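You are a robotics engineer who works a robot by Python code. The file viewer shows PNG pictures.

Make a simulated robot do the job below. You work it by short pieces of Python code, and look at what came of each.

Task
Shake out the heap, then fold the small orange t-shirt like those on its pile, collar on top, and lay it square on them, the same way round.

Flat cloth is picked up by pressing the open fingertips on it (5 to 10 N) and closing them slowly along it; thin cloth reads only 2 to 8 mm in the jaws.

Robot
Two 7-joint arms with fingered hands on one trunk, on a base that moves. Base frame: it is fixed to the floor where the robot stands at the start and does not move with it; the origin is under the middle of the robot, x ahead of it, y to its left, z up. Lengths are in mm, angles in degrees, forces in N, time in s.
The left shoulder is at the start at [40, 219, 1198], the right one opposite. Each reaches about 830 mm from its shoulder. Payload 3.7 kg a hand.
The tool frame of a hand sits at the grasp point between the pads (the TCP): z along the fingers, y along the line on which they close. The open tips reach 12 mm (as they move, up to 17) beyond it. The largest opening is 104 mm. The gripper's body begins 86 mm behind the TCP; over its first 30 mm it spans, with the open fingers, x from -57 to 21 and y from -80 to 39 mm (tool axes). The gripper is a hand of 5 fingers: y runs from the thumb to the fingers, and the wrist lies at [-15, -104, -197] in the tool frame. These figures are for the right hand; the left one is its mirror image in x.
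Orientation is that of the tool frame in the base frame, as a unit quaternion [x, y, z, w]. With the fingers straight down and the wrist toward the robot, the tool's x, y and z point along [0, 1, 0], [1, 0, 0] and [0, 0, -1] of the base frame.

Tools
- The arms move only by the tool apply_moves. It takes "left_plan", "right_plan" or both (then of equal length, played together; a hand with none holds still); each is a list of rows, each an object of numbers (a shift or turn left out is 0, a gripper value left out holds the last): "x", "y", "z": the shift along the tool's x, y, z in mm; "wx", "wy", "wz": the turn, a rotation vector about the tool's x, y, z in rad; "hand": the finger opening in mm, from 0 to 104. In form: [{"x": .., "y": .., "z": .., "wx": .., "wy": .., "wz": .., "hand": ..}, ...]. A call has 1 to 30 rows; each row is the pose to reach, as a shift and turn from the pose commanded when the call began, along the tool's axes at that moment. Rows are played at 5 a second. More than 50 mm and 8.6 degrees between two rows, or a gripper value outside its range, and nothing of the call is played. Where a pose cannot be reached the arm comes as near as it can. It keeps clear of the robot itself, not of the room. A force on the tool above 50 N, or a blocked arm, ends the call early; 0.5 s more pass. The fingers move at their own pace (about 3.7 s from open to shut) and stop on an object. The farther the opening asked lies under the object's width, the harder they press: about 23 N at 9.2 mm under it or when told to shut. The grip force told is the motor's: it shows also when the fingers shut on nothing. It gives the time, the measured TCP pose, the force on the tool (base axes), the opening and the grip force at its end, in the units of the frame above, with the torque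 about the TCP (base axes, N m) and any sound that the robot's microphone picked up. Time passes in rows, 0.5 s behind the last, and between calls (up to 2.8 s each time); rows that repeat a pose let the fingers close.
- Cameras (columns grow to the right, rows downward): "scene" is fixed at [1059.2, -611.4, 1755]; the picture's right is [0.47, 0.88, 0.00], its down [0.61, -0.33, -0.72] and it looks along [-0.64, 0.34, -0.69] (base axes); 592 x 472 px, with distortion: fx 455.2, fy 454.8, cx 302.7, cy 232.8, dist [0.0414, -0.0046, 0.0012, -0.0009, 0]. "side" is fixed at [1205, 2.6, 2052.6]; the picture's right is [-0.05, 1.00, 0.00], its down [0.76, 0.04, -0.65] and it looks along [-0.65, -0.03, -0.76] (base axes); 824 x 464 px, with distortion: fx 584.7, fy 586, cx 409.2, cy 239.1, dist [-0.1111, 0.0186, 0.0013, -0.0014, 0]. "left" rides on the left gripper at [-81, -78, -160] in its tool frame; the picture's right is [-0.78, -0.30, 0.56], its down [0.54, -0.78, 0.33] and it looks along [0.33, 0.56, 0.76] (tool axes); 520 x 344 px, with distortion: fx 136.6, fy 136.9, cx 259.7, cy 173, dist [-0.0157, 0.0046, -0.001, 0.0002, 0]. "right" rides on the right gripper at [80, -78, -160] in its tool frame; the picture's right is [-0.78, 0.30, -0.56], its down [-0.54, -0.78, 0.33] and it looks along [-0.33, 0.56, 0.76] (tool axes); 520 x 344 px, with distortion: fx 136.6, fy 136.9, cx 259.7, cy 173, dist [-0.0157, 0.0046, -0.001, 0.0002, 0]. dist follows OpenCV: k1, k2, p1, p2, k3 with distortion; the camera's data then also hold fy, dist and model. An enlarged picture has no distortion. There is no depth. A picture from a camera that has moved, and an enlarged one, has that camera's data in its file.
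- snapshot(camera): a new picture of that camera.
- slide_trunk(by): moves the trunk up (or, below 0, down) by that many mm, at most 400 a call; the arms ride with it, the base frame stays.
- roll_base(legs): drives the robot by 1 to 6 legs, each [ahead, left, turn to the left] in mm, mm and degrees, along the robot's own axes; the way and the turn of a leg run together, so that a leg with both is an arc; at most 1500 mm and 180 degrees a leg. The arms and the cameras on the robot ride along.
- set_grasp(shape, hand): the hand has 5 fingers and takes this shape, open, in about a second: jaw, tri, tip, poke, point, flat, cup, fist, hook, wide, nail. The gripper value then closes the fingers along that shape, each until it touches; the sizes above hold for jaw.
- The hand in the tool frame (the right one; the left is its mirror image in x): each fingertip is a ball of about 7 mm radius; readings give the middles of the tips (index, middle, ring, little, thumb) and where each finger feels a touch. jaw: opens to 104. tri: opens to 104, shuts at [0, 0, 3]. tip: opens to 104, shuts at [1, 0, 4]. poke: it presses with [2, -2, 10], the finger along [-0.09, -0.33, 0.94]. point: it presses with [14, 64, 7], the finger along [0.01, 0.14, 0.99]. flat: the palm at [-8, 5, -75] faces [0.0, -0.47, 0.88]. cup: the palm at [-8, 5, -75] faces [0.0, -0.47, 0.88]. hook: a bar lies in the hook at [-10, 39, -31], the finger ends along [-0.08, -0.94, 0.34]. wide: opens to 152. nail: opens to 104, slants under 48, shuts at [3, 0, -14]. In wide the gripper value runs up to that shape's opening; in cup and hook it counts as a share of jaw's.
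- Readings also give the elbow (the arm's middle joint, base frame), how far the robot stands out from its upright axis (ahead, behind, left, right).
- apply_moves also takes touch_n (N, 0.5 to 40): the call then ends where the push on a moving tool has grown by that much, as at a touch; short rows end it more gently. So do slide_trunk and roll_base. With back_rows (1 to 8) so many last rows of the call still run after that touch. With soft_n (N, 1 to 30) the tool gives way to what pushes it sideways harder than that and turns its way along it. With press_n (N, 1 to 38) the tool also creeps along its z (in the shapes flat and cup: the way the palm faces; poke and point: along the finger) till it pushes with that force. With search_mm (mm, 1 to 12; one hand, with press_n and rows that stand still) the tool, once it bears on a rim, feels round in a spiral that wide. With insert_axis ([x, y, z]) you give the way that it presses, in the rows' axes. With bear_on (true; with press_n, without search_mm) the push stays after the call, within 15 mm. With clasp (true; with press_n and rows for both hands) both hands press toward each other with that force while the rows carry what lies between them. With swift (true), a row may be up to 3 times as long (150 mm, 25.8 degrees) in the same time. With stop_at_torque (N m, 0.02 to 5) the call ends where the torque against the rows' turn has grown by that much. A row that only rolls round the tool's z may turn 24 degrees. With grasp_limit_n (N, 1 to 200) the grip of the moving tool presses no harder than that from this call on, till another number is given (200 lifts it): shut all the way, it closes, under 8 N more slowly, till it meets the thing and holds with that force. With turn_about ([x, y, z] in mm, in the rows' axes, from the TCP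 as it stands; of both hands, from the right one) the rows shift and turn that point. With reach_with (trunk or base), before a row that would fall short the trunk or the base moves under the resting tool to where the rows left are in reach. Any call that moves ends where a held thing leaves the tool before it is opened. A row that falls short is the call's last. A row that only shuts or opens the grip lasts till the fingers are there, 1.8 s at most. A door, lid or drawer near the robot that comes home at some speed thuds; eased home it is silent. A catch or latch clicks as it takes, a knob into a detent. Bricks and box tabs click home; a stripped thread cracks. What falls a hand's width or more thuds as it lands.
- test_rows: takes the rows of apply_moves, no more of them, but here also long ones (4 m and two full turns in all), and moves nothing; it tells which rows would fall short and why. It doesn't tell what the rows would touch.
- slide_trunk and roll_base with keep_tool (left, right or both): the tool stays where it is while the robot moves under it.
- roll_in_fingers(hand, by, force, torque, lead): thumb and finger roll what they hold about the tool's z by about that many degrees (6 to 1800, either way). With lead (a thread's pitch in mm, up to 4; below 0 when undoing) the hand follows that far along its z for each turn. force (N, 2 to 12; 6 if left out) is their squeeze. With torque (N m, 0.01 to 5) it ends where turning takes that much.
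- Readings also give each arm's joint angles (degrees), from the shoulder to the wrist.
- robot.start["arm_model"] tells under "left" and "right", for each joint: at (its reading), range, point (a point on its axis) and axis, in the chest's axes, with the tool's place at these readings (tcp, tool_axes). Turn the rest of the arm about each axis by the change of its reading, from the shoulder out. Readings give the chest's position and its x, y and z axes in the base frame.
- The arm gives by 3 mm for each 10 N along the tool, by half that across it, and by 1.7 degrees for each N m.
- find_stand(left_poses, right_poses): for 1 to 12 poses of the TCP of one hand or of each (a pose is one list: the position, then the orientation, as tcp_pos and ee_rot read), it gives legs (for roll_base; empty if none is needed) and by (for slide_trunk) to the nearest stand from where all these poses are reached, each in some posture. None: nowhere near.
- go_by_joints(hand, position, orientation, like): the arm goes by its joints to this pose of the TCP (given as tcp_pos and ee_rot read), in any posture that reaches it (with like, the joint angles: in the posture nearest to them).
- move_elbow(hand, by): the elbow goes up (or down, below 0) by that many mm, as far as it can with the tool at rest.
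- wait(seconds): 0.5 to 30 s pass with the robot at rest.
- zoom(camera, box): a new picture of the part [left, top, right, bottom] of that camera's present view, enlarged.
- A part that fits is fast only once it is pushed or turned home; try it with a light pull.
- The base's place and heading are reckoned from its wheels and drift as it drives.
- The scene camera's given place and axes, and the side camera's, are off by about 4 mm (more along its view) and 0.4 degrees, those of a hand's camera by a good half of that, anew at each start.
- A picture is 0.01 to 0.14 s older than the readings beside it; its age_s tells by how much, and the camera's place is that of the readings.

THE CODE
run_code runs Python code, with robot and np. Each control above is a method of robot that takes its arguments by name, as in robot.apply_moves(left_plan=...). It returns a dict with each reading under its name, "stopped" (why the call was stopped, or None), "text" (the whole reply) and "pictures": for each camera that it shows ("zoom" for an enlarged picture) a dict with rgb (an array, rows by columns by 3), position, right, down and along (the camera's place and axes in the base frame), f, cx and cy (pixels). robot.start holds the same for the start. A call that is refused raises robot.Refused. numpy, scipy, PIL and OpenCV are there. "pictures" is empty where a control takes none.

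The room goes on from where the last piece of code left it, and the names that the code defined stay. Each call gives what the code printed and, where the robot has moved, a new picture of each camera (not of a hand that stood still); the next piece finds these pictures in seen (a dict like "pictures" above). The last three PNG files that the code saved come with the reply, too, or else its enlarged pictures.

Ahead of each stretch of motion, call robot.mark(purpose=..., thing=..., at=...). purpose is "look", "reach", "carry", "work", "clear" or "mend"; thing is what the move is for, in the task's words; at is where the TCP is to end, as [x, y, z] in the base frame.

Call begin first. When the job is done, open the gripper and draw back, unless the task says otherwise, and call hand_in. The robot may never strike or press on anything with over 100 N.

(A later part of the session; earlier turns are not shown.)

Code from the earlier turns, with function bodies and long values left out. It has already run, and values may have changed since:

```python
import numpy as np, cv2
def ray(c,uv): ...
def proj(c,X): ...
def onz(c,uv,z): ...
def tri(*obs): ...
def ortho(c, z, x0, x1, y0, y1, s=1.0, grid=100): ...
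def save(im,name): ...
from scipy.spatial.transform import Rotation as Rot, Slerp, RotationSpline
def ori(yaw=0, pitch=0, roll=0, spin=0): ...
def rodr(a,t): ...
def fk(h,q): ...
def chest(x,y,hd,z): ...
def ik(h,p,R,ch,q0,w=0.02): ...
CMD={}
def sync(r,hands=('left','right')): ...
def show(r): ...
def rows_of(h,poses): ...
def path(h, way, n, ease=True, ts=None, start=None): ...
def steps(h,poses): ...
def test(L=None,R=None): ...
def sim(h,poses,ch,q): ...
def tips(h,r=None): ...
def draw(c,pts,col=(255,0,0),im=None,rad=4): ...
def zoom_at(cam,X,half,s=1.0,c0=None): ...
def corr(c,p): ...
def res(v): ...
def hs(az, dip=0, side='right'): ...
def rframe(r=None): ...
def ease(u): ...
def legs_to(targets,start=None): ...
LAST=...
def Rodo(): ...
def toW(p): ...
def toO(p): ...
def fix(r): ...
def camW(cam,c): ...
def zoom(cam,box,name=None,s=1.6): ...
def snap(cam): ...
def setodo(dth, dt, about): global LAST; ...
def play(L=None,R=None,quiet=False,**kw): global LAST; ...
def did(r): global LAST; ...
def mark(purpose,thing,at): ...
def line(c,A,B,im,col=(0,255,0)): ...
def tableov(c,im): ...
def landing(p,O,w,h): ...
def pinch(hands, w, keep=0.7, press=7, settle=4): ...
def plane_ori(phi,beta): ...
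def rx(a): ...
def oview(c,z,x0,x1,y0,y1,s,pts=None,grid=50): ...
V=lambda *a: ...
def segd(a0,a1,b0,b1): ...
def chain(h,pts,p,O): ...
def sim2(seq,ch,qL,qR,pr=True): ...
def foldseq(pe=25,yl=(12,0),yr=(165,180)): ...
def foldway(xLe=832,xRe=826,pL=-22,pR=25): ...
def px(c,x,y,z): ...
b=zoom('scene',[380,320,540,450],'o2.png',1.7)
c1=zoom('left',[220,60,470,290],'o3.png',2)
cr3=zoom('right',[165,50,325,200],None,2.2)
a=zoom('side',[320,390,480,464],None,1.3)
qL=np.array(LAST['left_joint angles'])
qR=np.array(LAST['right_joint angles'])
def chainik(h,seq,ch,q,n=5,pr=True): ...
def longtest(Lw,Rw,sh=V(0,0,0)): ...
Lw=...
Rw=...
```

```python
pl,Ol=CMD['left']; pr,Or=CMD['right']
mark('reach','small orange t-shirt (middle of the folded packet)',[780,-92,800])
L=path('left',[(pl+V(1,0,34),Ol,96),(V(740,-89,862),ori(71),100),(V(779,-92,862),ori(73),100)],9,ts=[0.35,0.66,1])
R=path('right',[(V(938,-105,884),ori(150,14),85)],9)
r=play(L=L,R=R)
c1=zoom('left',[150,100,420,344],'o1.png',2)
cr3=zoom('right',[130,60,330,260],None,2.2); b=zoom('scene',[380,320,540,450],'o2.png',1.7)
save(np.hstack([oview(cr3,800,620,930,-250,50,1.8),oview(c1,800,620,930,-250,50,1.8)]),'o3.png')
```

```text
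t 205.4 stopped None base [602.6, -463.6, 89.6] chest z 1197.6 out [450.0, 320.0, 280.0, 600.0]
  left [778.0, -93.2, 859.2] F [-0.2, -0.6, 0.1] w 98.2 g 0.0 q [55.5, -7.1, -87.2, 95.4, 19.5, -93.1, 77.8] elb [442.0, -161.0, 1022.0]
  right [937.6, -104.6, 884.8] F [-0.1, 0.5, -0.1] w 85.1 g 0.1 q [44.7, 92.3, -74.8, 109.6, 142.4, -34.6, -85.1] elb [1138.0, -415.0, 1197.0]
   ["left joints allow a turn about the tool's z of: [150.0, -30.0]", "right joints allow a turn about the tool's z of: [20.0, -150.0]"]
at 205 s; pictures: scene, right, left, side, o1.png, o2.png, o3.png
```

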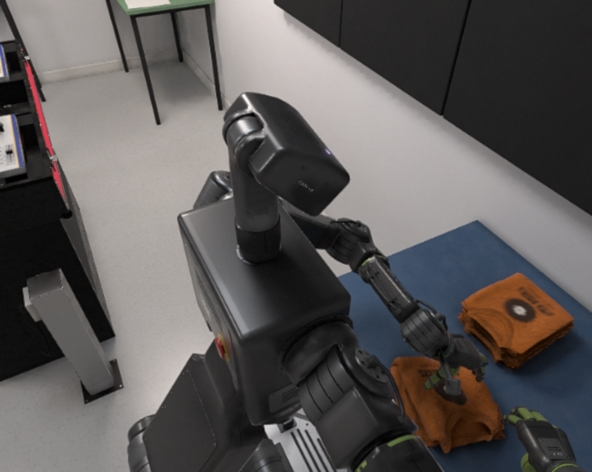

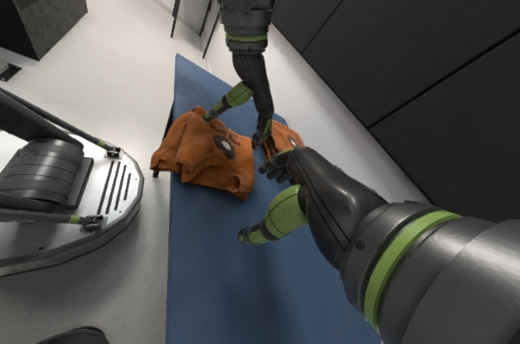

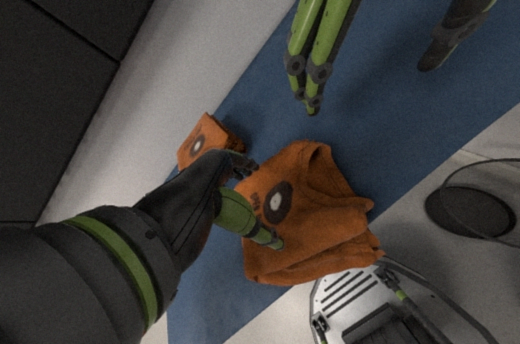

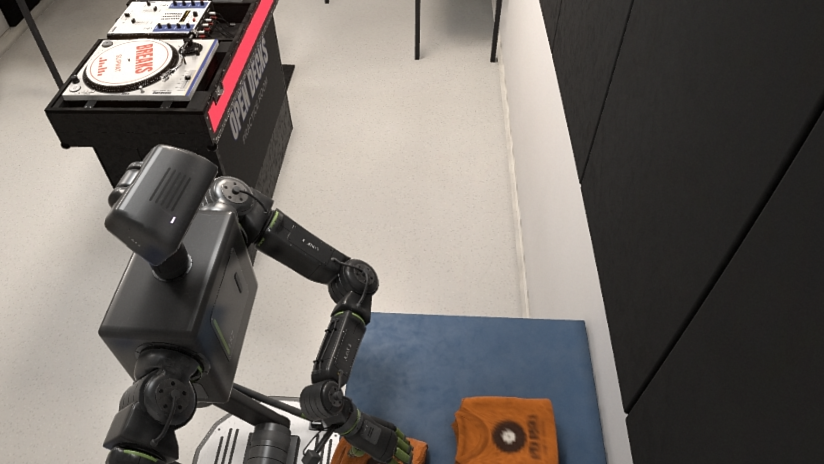

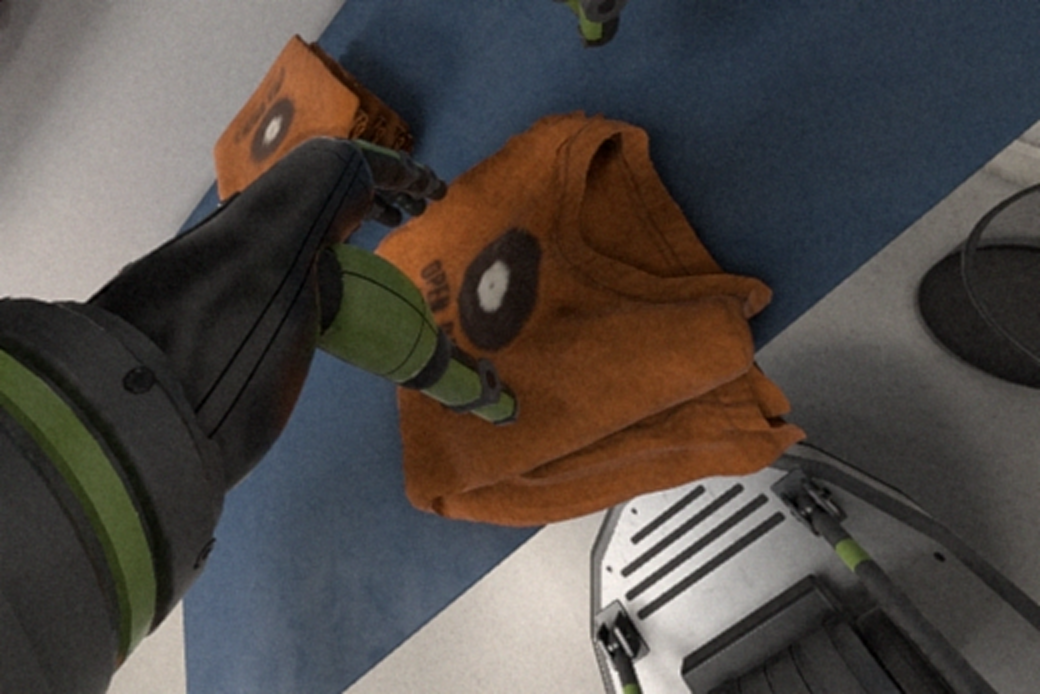

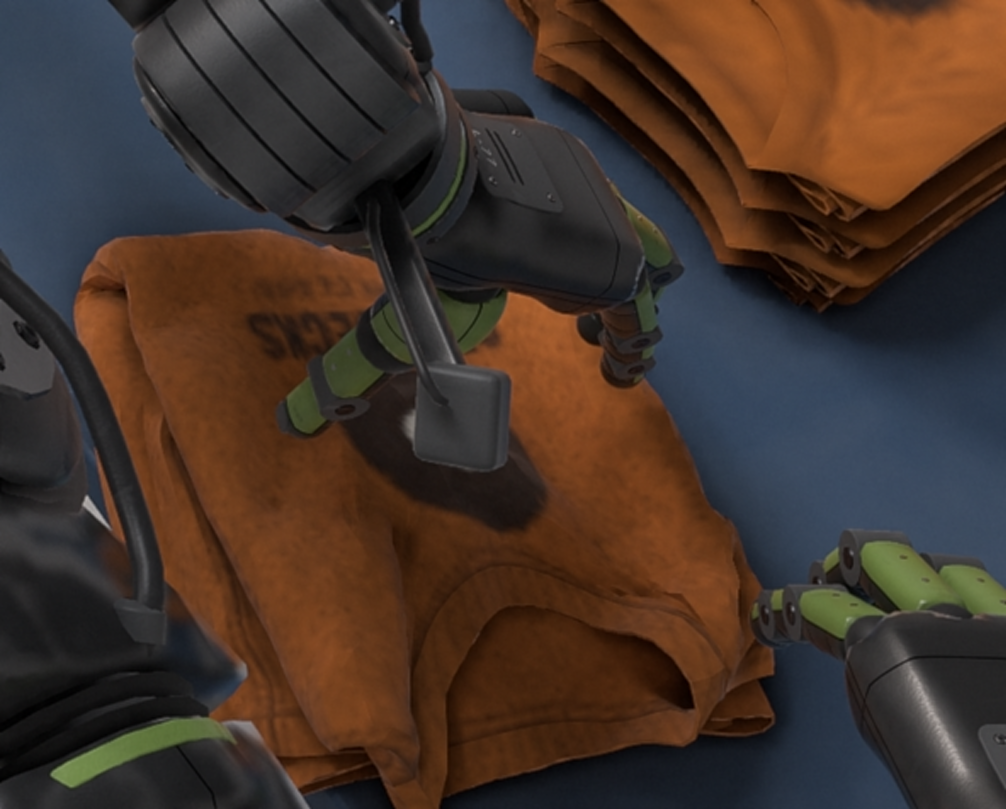

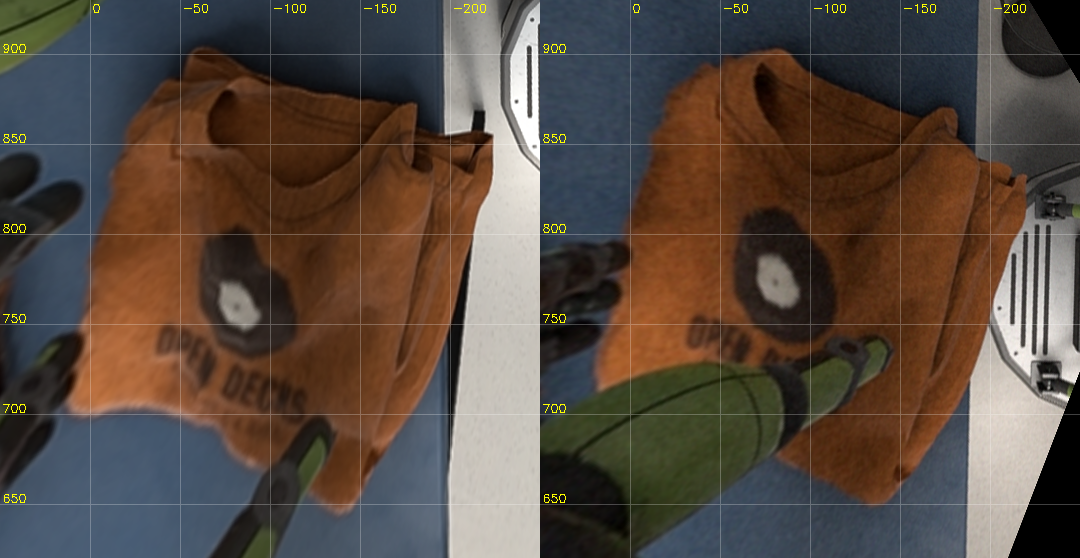

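```python
lg=legs_to([(675,-570,90)]); print(lg)
r=did(robot.roll_base(legs=lg,keep_tool='left'))
c1=zoom('left',[150,100,420,344],None,2); cr3=snap('right'); b=zoom('scene',[380,300,560,460],'o2.png',1.7); a=zoom('side',[320,380,580,464],None,1.3)
lp=landing(V(777,-99,800),ori(73),94,'left')
save(np.hstack([oview(c1,800,600,930,-250,110,1.6,lp),oview(b,800,600,930,-250,110,1.6,lp)]),'o1.png')
```

```text
[[-106.14684417338061, -72.77111200723628, 0.4000000000000057]]
t 208.7 stopped None base [674.3, -565.3, 90.2] chest z 1198.3 out [560.0, 320.0, 280.0, 600.0]
  left [778.1, -92.3, 858.8] F [-0.2, -0.6, 0.0] w 98.2 g 0.0 q [59.7, 5.0, -81.2, 90.4, 25.9, -80.0, 66.2] elb [447.0, -250.0, 1041.0]
  right [1008.1, -208.2, 884.1] F [-0.2, 0.5, -0.1] w 85.1 g 0.0 q [44.6, 92.2, -74.9, 109.5, 142.6, -34.6, -85.5] elb [1210.0, -517.0, 1197.0]
at 209 s; pictures: scene, right, side, o2.png, o1.png
```

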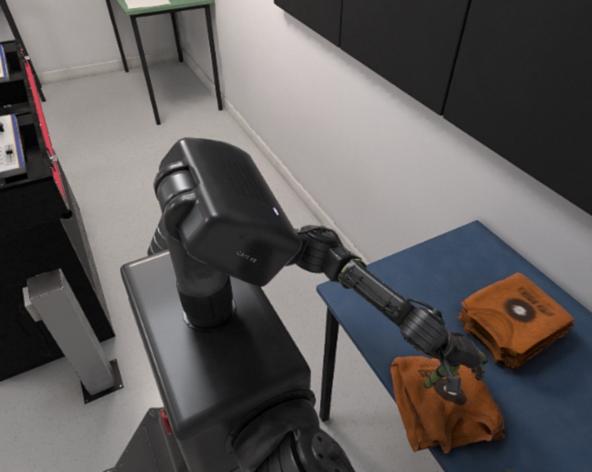

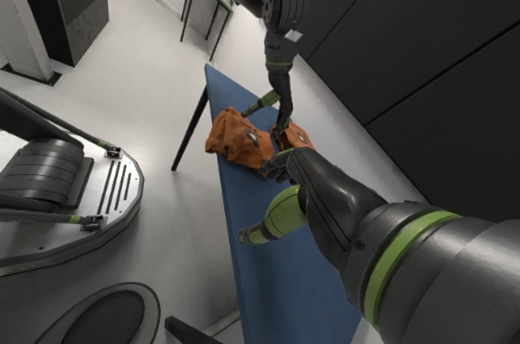

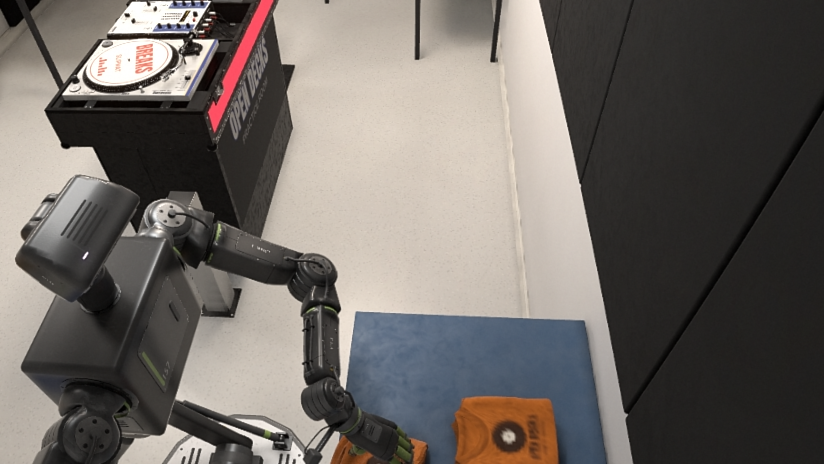

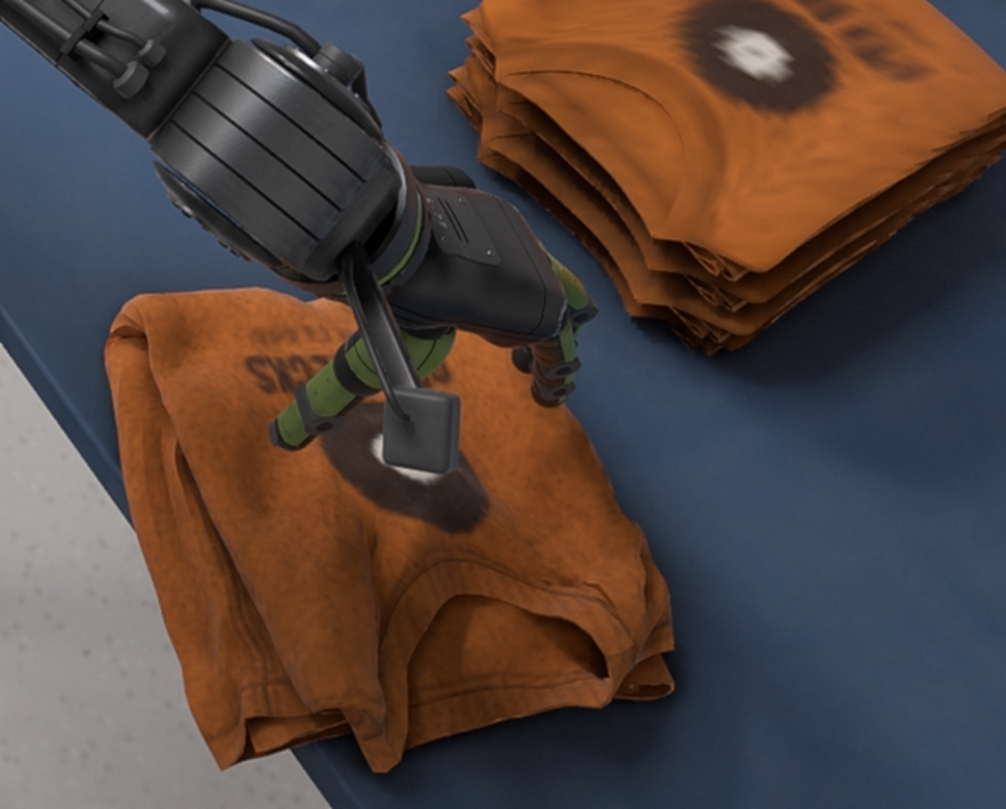

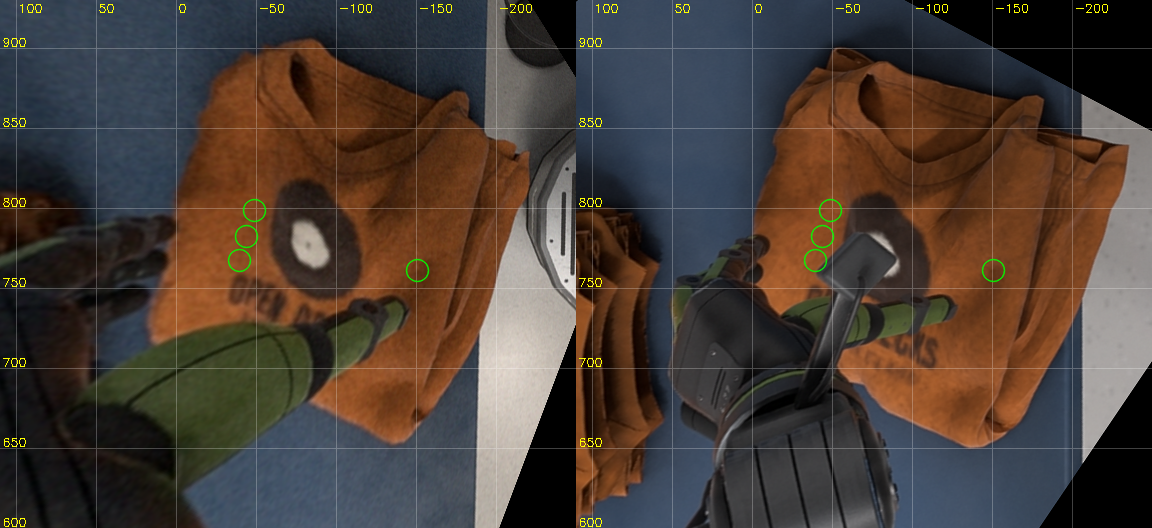

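```python
OP=ori(73); pP=V(778,-97,803)
pl,Ol=CMD['left']
n=14
L=[(pl,Ol,96)]*6+path('left',[(pP,OP,96)],n-6)
R=path('right',[(V(915,-265,868),ori(133,40),90),(V(818,-295,800),ori(115,64),90)],n)
test(L=L,R=R)
# the turn, for checking
def turnrows(p0,n=22,pe=(701,-140),yaw0=73,yaw1=0):
    u=np.arange(1,n+1)/n; u=0.45*u+0.55*(3*u**2-2*u**3)
    return [(V(p0[0]+(pe[0]-p0[0])*t,p0[1]+(pe[1]-p0[1])*t**2.2,p0[2]),ori(yaw0+(yaw1-yaw0)*t),96) for t in u]
ch=chest(674.3,-565.3,90.2,1198)
T=turnrows(pP)
_=sim2([(T[i][0],T[i][1],R[-1][0],R[-1][1]) for i in (0,7,14,21)],ch,np.array(LAST['left_joint angles']),np.array([20,70,-85,115,85,40,-45.]))
```

```text
steps L (np.float64(8.8), np.float64(0.1))
steps R (np.float64(20.8), np.float64(5.5))
right hand would fall short: row 5, 6, 7, 8, 9, 10, 11, 12, 13, 14 (row 5: joint 3, 5 at its end (1 is at the shoulder); short by 9.0 mm and 3.0 degrees; another posture of the arm reaches the last pose; with reach_with the robot looks for a place from which the rows are in reach)
left fingertips at the last pose, as now bent (base frame): [[824.0, -65.0, 800.0], [808.0, -59.0, 799.0], [793.0, -55.0, 803.0], [778.0, -51.0, 822.0], [783.0, -172.0, 801.0]]
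right fingertips at the last pose, as now bent (base frame): [[822.0, -295.0, 843.0], [838.0, -288.0, 842.0], [853.0, -285.0, 845.0], [873.0, -291.0, 851.0], [846.0, -333.0, 754.0]]
[776 -97 803] [ 55   5 -85  85  22 -71  66] 0 el [ 446 -267 1019] | [  4  54 -88 104  68  75 -43] 0 el [1137 -512  995] d 187 (np.int64(4), np.int64(3)) arm 277
[ 753 -101  803] [ 59  14 -88  89  36 -55  43] 0 el [ 396 -261 1039] | [  4  54 -88 104  68  75 -43] 0 el [1137 -512  995] d 195 (np.int64(4), np.int64(3)) arm 305
[ 722 -118  803] [ 61  21 -88  88  65 -44  -2] 0 el [ 358 -263 1054] | [  4  54 -88 104  68  75 -43] 0 el [1137 -512  995] d 229 (np.int64(3), np.int64(3)) arm 312
[ 701 -140  803] [ 60  23 -84  86  83 -50 -35] 0 el [ 346 -270 1051] | [  4  54 -88 104  68  75 -43] 0 el [1137 -512  995] d 220 (np.int64(3), np.int64(3)) arm 307
at 209 s; pictures: scene, side
```

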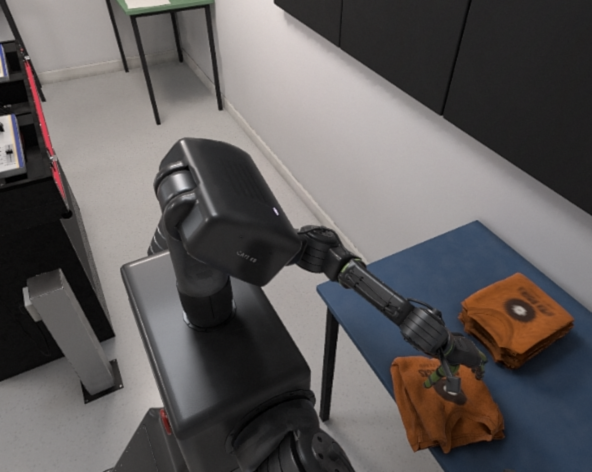

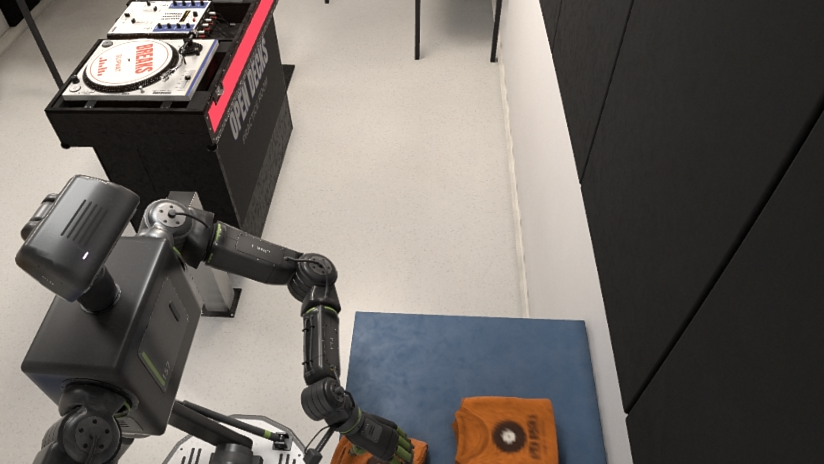

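```python
for mid,tsm in [((V(900,-235,878),ori(112,14)),0.45),((V(890,-245,872),ori(105,25)),0.5),((V(900,-240,878),ori(118,8)),0.45)]:
    R=path('right',[(mid[0],mid[1],90),(V(818,-295,800),ori(112,64),90)],18,ts=[tsm,1])
    print(steps('right',R)); t=robot.test_rows(right_plan=rows_of('right',R))['text']; print(t.split('\n')[0])
    sim('right',R,ch,LAST['right_joint angles'])
```

```text
(np.float64(15.7), np.float64(6.4))
every row is in reach
2 [ 976. -213.  884.] err 0.0 [ 41.  93. -75. 119. 131. -19. -68.] elb [1211. -522. 1202.]
5 [ 933. -224.  881.] err 0.0 [ 48.  92. -86. 133.  21. -16.  49.] elb [1211. -518. 1193.]
8 [ 891. -239.  876.] err 0.0 [ 39.  84. -89. 143. -19. -42.  87.] elb [1206. -492. 1158.]
11 [ 856. -259.  855.] err 0.0 [ 23.  74. -95. 135. -68. -56. 113.] elb [1192. -486. 1100.]
14 [ 831. -280.  824.] err 0.0 [ 15.  61. -99. 119. -94. -72. 125.] elb [1162. -484. 1034.]
17 [ 818. -295.  800.] err 0.0 [  12.   52. -100.  104. -105.  -83.  132.] elb [1131. -486.  992.]
(np.float64(16.0), np.float64(6.6))
every row is in reach
2 [ 976. -216.  883.] err 0.0 [ 42.  94. -78. 119. 143. -16. -81.] elb [1211. -527. 1205.]
5 [ 933. -228.  879.] err 0.0 [ 29.  93. -75. 134. 148.  15. -82.] elb [1211. -521. 1200.]
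8 [ 890. -245.  872.] err 1.5 [ 23.  80. -81. 143. 143.  53. -82.] elb [1202. -496. 1133.]
11 [ 855. -264.  852.] err 0.0 [ 12.  71. -87. 133. 106.  61. -66.] elb [1186. -499. 1078.]
14 [ 831. -282.  823.] err 0.0 [  8.  60. -91. 117.  83.  71. -54.] elb [1158. -503. 1025.]
17 [ 818. -295.  800.] err 0.0 [  6.  52. -93. 104.  72.  79. -47.] elb [1132. -504.  991.]
(np.float64(15.8), np.float64(7.2))
every row is in reach
2 [ 976. -215.  884.] err 0.0 [ 42.  93. -74. 119. 127. -21. -64.] elb [1211. -521. 1200.]
5 [ 933. -228.  881.] err 0.0 [ 41.  91. -77. 132.  48. -18.  22.] elb [1211. -514. 1192.]
8 [ 891. -244.  876.] err 0.0 [ 33.  85. -77. 142.   0. -37.  70.] elb [1207. -497. 1162.]
11 [ 856. -263.  855.] err 0.0 [ 14.  76. -82. 137. -64. -48. 109.] elb [1197. -501. 1108.]
14 [ 831. -282.  824.] err 0.0 [  6.  63. -87. 120. -96. -65. 125.] elb [1166. -508. 1036.]
17 [ 818. -295.  800.] err 0.0 [   4.   52.  -89.  104. -110.  -77.  134.] elb [1132. -513.  990.]
at 209 s; pictures: scene, side
```

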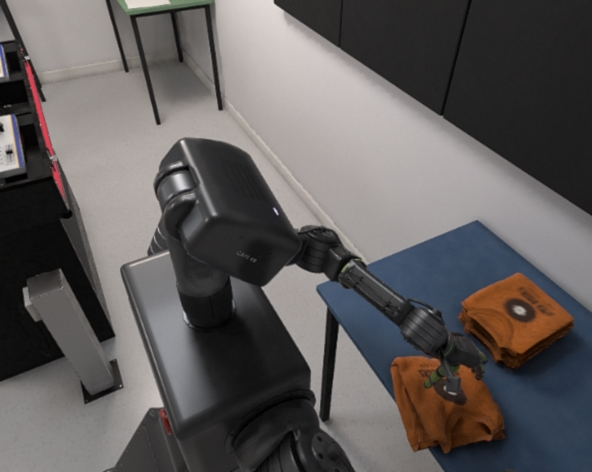

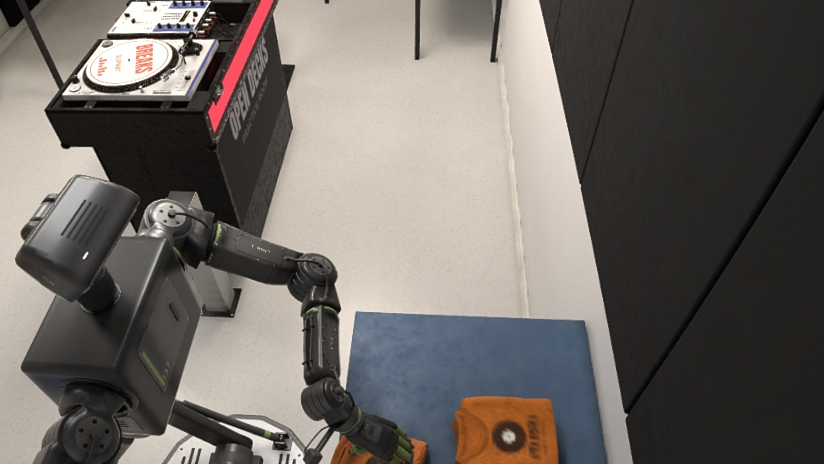

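```python
R=path('right',[(V(890,-245,872),ori(105,25),90),(V(812,-290,800),ori(112,64),90)],17,ts=[0.5,1])
rest=[(V(765,-225,770),ori(112,68),90),(V(763,-201,788),ori(112,68),0),(V(763,-150,1020),ori(112,60),0),(V(763,215,1020),ori(112,60),0),(V(763,110,868),ori(112,55),0)]
t=robot.test_rows(right_plan=rows_of('right',R+rest))['text'].split('\n')[0]; print(t)
if t.startswith('every'):
    L=[(pl,Ol,96)]*8+path('left',[(pP,OP,96)],9)
    r=play(L=L,R=R)
    b=zoom('scene',[360,300,540,470],'o2.png',1.7); c1=zoom('left',[150,60,480,344],'o1.png',2)
```

```text
right hand would fall short: row 20, 21, 22 (row 20: the arm would meet the other arm; short by 88.0 mm and 3.0 degrees; another posture of the arm reaches the last pose; with reach_with the robot looks for a place from which the rows are in reach)
at 209 s; pictures: scene, side
```

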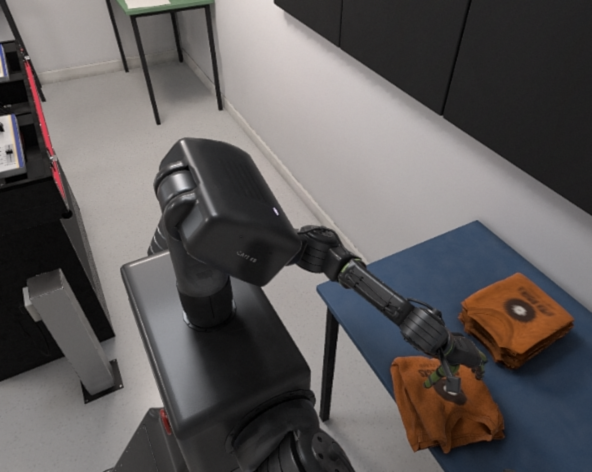

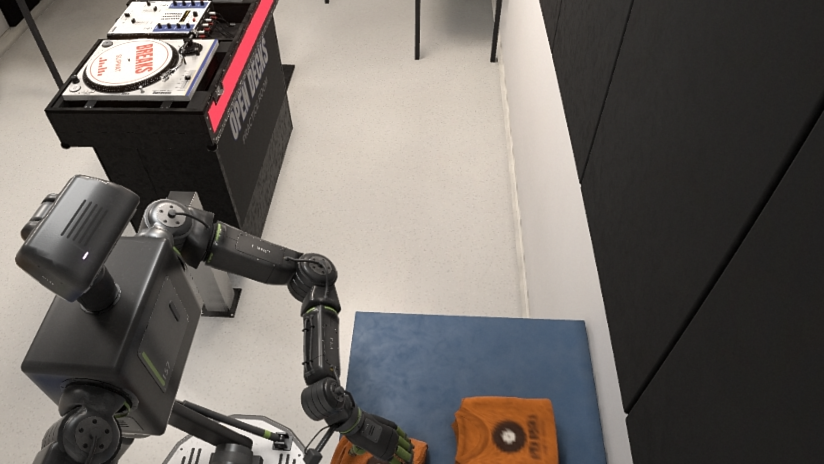

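```python
OP=ori(92); pP=V(764,-93,803)
L=[(pl,Ol,96)]*6+path('left',[(V(765,-93,838),ori(91),96),(pP,OP,96)],11,ts=[0.6,1])
Lrest=[(V(740,-100,802),ori(65),96),(V(701,-125,802),ori(19),96),(V(701,-125,802),ori(19),96),(V(701,-125,802),ori(19),96),(V(680,-140,870),ori(25,5),90),(V(600,-240,880),ori(55,35),90),(V(615,-260,790),ori(68,66),90),(V(639,-201,788),ori(68,68),0),(V(639,-150,1020),ori(68,60),0),(V(639,215,1020),ori(68,60),0),(V(639,110,868),ori(68,55),0)]
rc=(V(763,-201,788),ori(112,68),0)
Rrest=[R[-1],R[-1],(V(757,-188,790),ori(112,68),90),rc,rc,rc,rc,rc,(V(763,-150,1020),ori(112,60),0),(V(763,215,1020),ori(112,60),0),(V(763,110,868),ori(112,55),0)]
t=robot.test_rows(left_plan=rows_of('left',L+Lrest),right_plan=rows_of('right',R+Rrest))['text']; print('\n'.join(l for l in t.split('\n') if 'fingertips' not in l))
print(landing(pP,OP,96,'left').round())
```

```text
every row is in reach
[[ 768.  -38.  799.]
 [ 751.  -38.  799.]
 [ 735.  -39.  803.]
 [ 766. -148.  800.]]
at 209 s; pictures: scene, side
```

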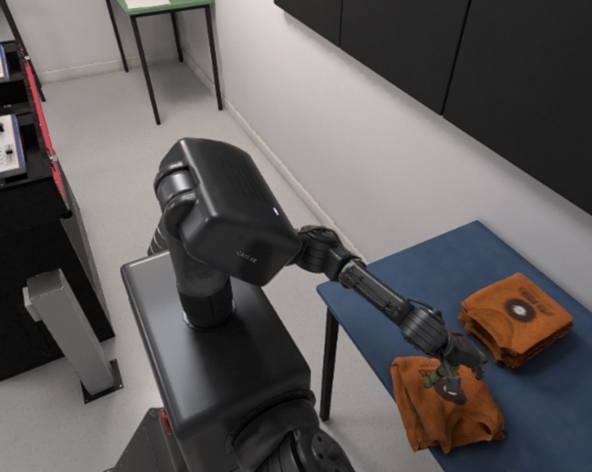

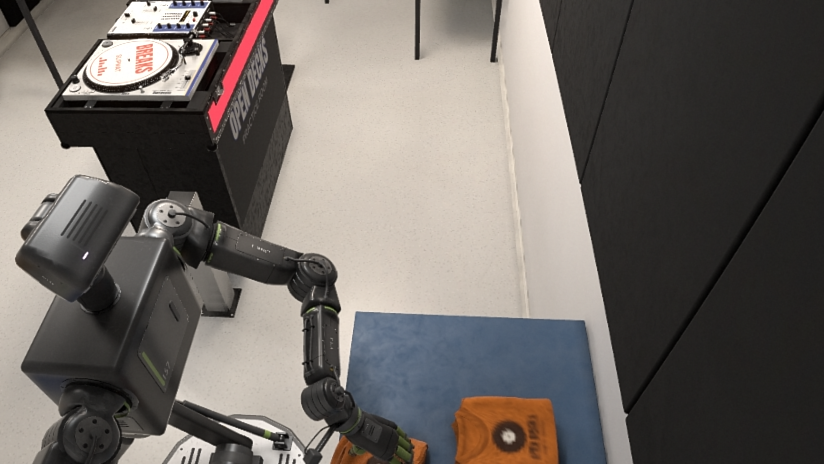

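```python
r=play(L=L,R=R)
mark('work','small orange t-shirt (turn the packet the same way round as the pile)',[701,-122,802])
p0=CMD['left'][0]
T=[(p0,OP,96)]*3+turnrows(p0,n=21,pe=(701,-120),yaw0=92,yaw1=19)
print(steps('left',T))
r=play(L=T,press_n=6,bear_on=True)
b=zoom('scene',[340,300,520,470],'o2.png',1.7); c1=zoom('left',[150,60,480,344],'o1.png',2)
cr3=zoom('right',[110,60,330,260],'o3.png',2)
print(tips('left').round())
```

```text
t 212.5 stopped None base [674.2, -565.3, 90.2] chest z 1198.6 out [550.0, 320.0, 280.0, 530.0]
  left [764.0, -93.6, 803.5] F [-0.1, -0.4, 0.2] w 94.7 g 0.1 q [52.6, 1.4, -82.2, 83.2, 15.6, -85.3, 81.8] elb [467.0, -272.0, 1008.0]
  right [812.0, -290.8, 800.8] F [-0.4, 1.9, 0.1] w 90.2 g 0.0 q [-1.1, 51.2, -82.3, 104.0, 67.8, 73.7, -46.1] elb [1128.0, -527.0, 985.0]
   ["left joints allow a turn about the tool's z of: [140.0, -50.0]", "right joints allow a turn about the tool's z of: [160.0, -100.0]"]
(np.float64(4.2), np.float64(4.4))
t 217.8 stopped None base [674.2, -565.3, 90.2] chest z 1198.4 out [520.0, 320.0, 400.0, 530.0]
  left [702.6, -119.5, 797.6] F [0.5, 0.5, 5.4] w 91.2 g 0.0 q [64.5, 25.0, -93.4, 90.4, 68.1, -39.1, -2.9] elb [339.0, -259.0, 1070.0]
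  right [812.2, -290.8, 800.8] F [-0.4, 1.9, 0.0] w 90.2 g 0.0 q [-1.1, 51.3, -82.3, 104.0, 67.9, 73.7, -46.0] elb [1128.0, -527.0, 985.0]
   ["left joints allow a turn about the tool's z of: [110.0, -190.0]"]
[[ 755. -108.  794.]
 [ 751.  -91.  794.]
 [ 746.  -76.  798.]
 [ 740.  -61.  816.]
 [ 654. -136.  794.]]
at 219 s; pictures: scene, right, left, side, o2.png, o1.png, o3.png
```

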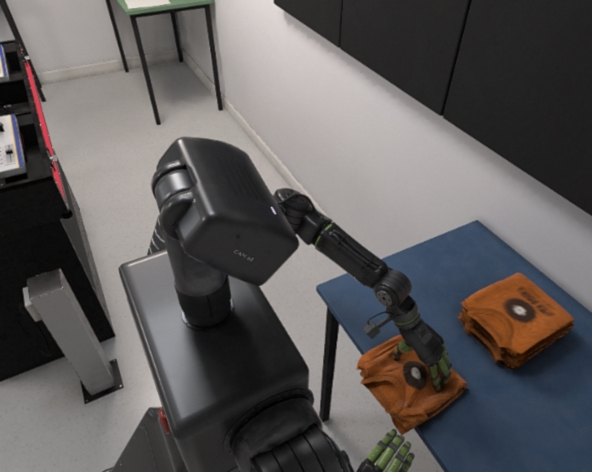

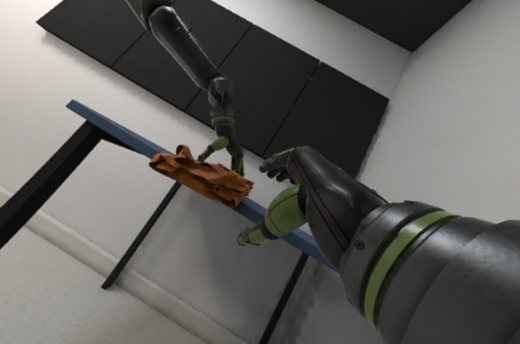

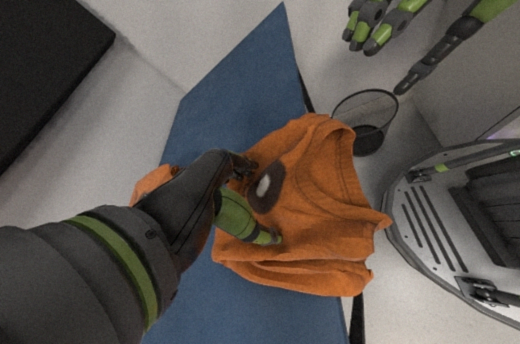

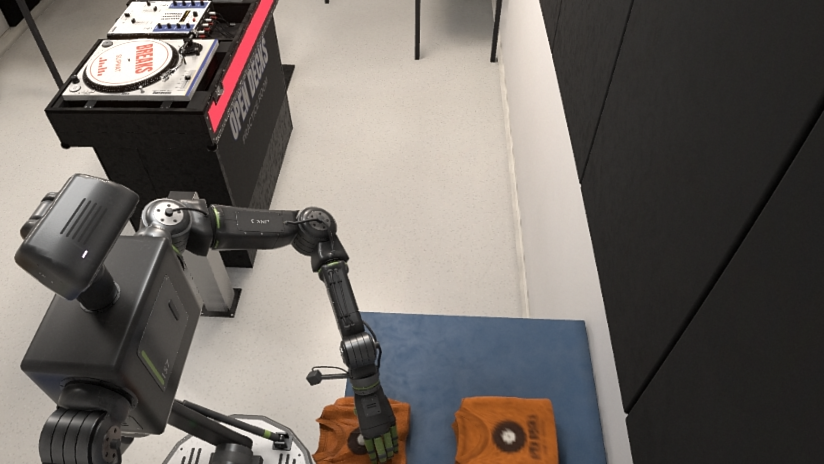

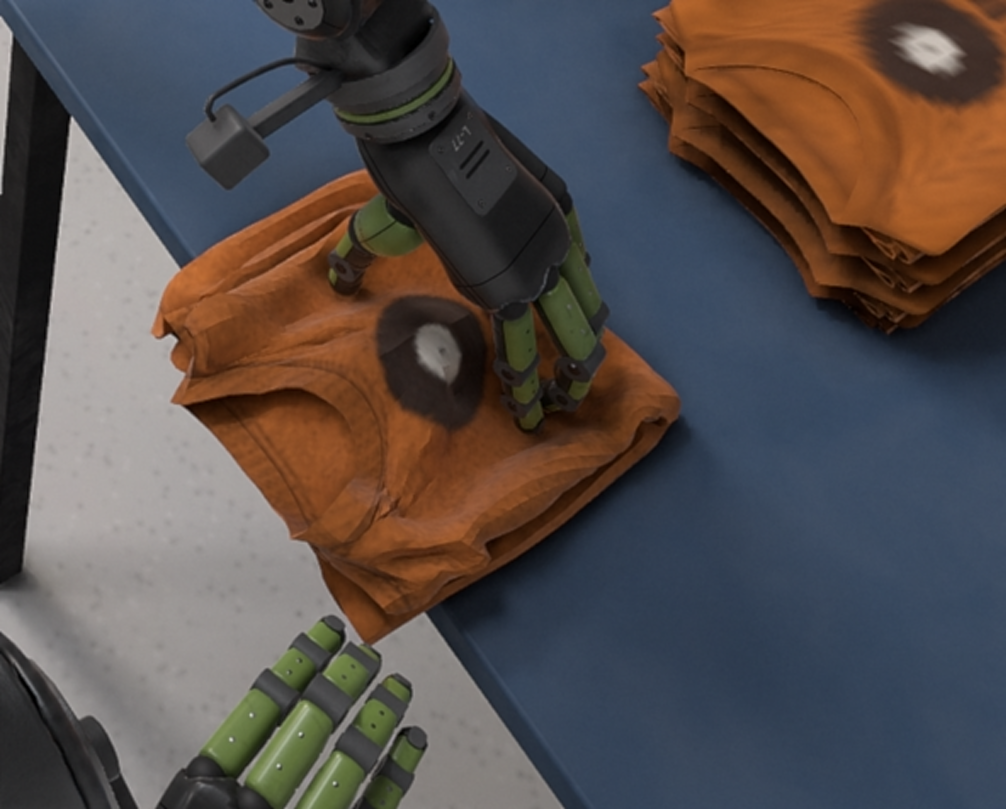

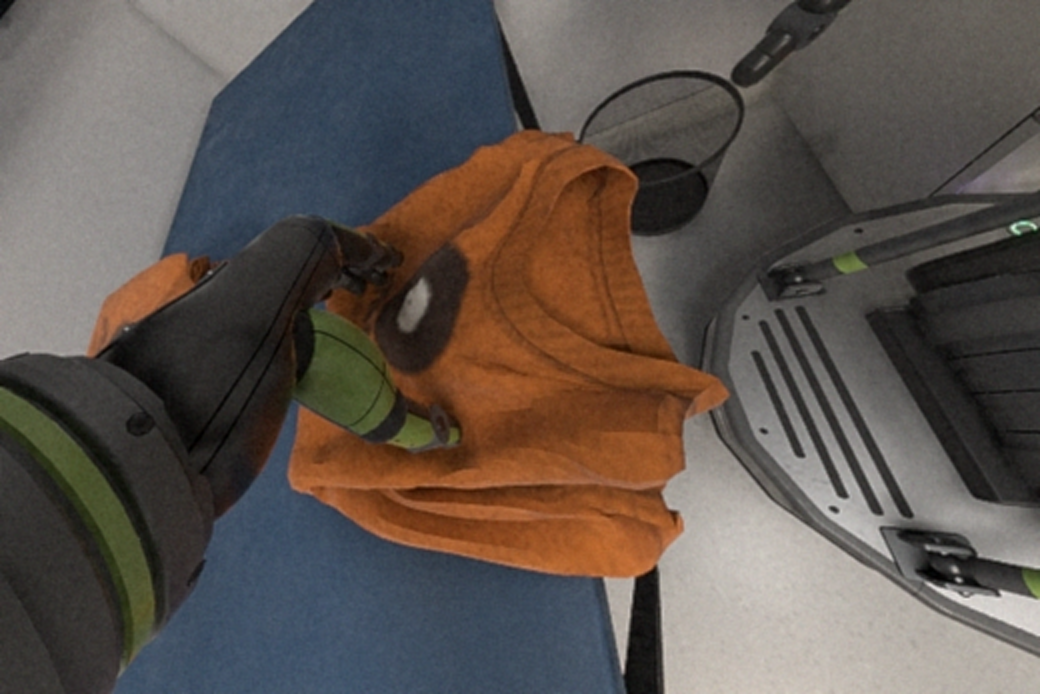

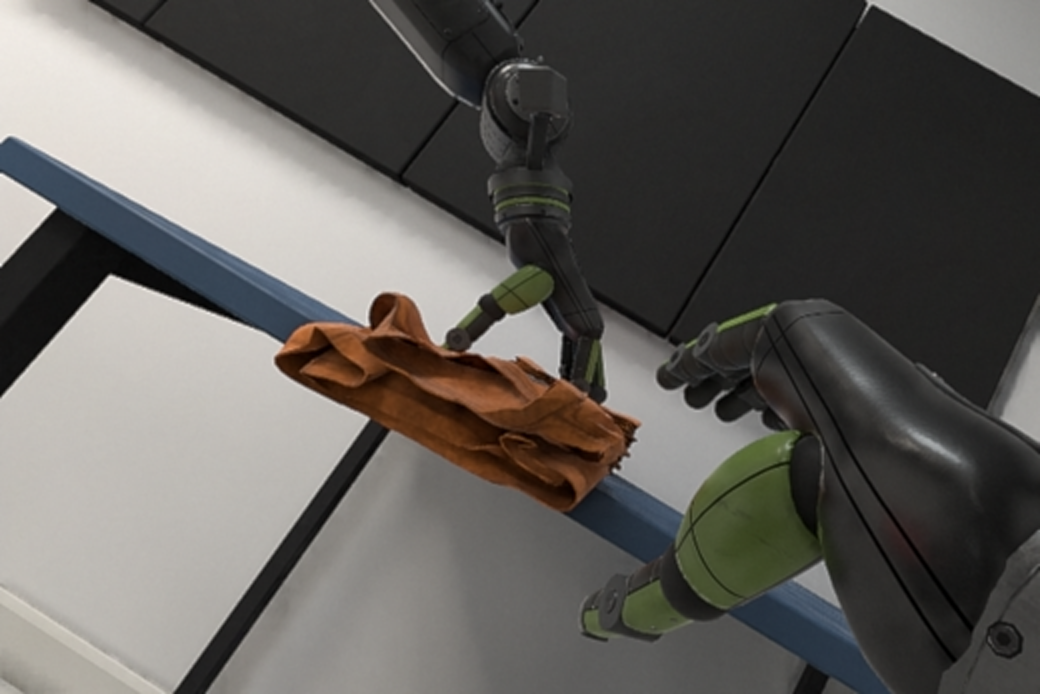

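```python
a=zoom('side',[300,380,440,464],None,1.3); cr4=zoom('right',[140,125,270,220],'o2.png',2.2)
save(np.hstack([oview(b,790,570,830,-280,0,2.0),oview(a,790,570,830,-280,0,2.0)]),'o1.png')
# table edge as each hand camera sees it
im=cr3['rgb'].copy()
for z,col in ((780,(0,255,0)),(755,(255,255,0))):
    im=draw(cr3,[[x,-189,z] for x in range(360,1000,40)],col,im,3)
im2=draw(c1,[[x,-189,780] for x in range(480,1300,30)],(0,255,0),None,3)
save(np.vstack([im[100:],im2]),'o3.png'); print(cr3['position'])
```

```text
[ 803.44923112 -485.62571375  799.7       ]
at 219 s; pictures: o2.png, o1.png, o3.png
```

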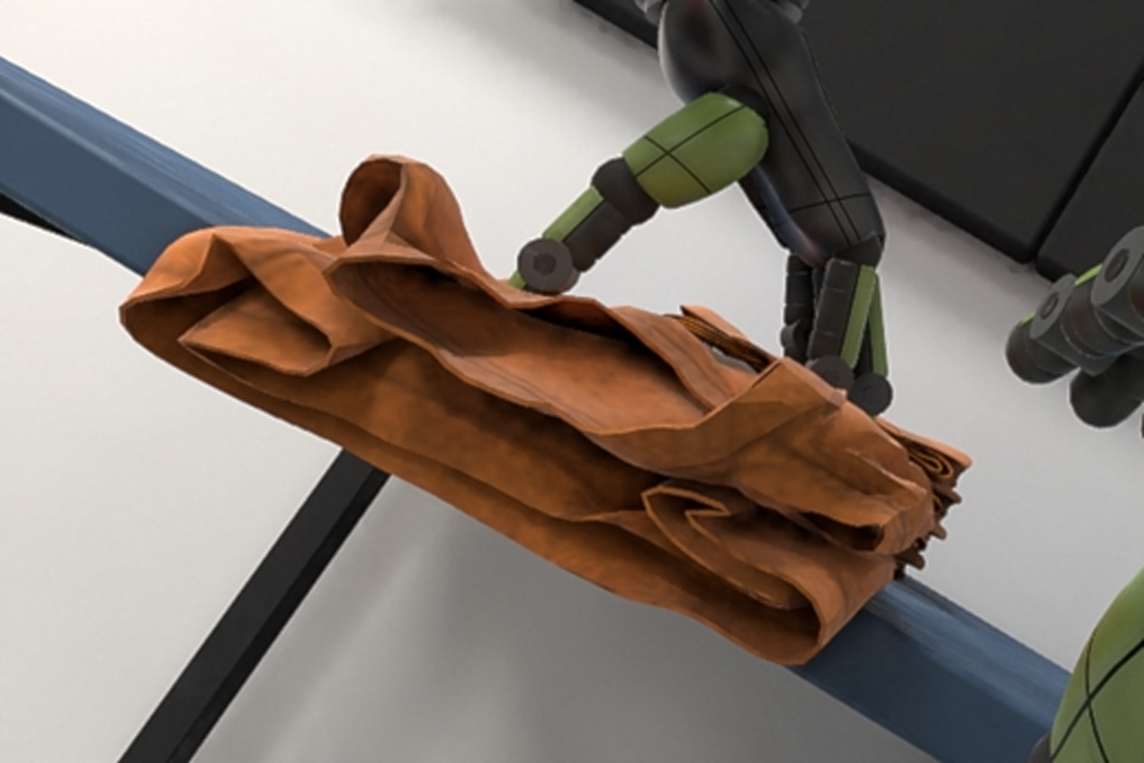

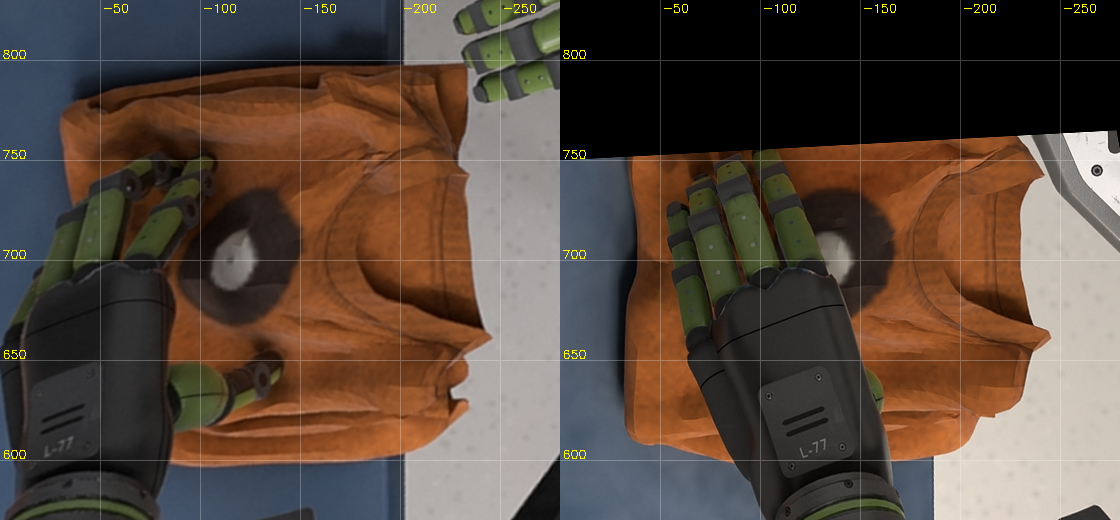

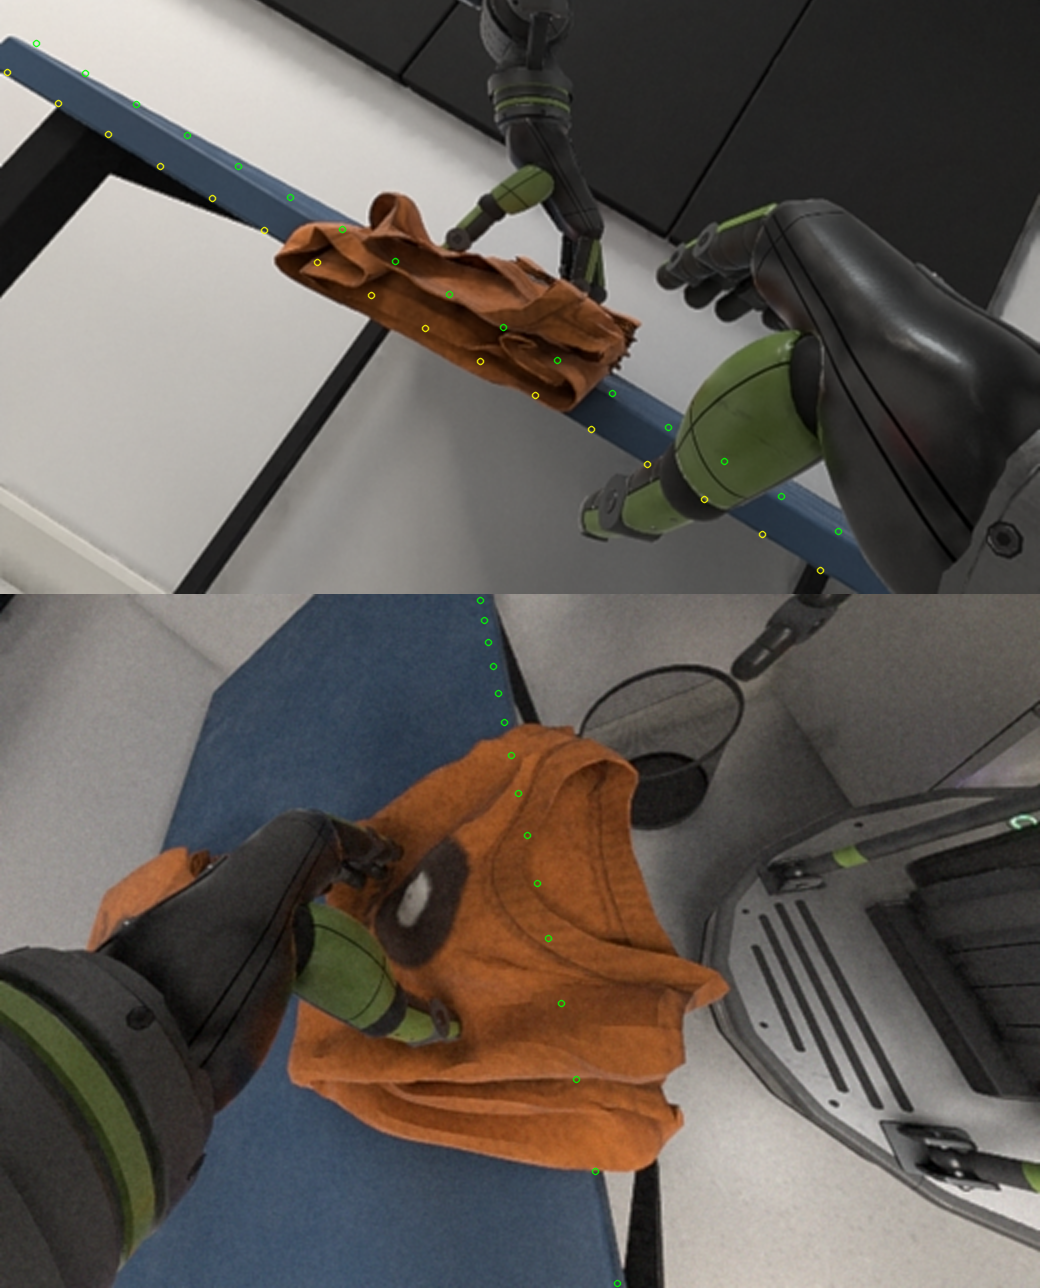

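```python
for nm,obs in [('R hem',[(cr4,(800,663)),(b,(368,641))]),('R shoulder',[(cr4,(885,550)),(b,(388,613))]),('R tip',[(cr4,(605,433)),(b,(292,538))]),
 ('L tip',[(cr4,(328,268)),(b,(173,403)),(c1,(727,397))]),('L hem',[(cr4,(122,310)),(b,(152,331)),(c1,(683,522))]),('L shoulder',[(cr4,(345,200)),(c1,(684,466))]),('R bump',[(cr4,(785,360)),(b,(385,500))])]:
    print(nm,tri(*obs))
print(LAST['right_fingertips'],tips('right').round())
```

```text
R hem (array([ 786.5, -220.2,  761.2]), [[6.8, 7.1], [-3.1, -4.7]])
R shoulder (array([ 789.6, -217.7,  793.7]), [[6.5, 6.7], [-3.2, -4.7]])
R tip (array([ 730.2, -233.4,  782.6]), [[35.4, 30.9], [-17.6, -17.0]])
L tip (array([ 658.7, -246.8,  785.4]), [[26.4, 12.1], [-7.9, 0.0], [2.2, 7.8]])
L hem (array([ 610. , -222.6,  751.4]), [[28.8, 10.5], [-5.5, 6.0], [4.9, 15.9]])
L shoulder (array([ 637.7, -228.8,  798.8]), [[11.1, 8.1], [8.5, 8.4]])
R bump (array([ 747.7, -200.4,  820.4]), [[28.3, 26.9], [-16.9, -17.9]])
[[6.6, 52.0, 4.4], [-10.6, 51.7, 3.9], [-26.1, 52.0, 0.4], [-43.1, 52.5, -16.1], [-0.4, -52.9, 3.3]] [[ 796. -269.  846.]
 [ 812. -263.  846.]
 [ 828. -260.  847.]
 [ 849. -267.  855.]
 [ 820. -309.  752.]]
at 219 s; pictures: none, as the robot has not moved
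```

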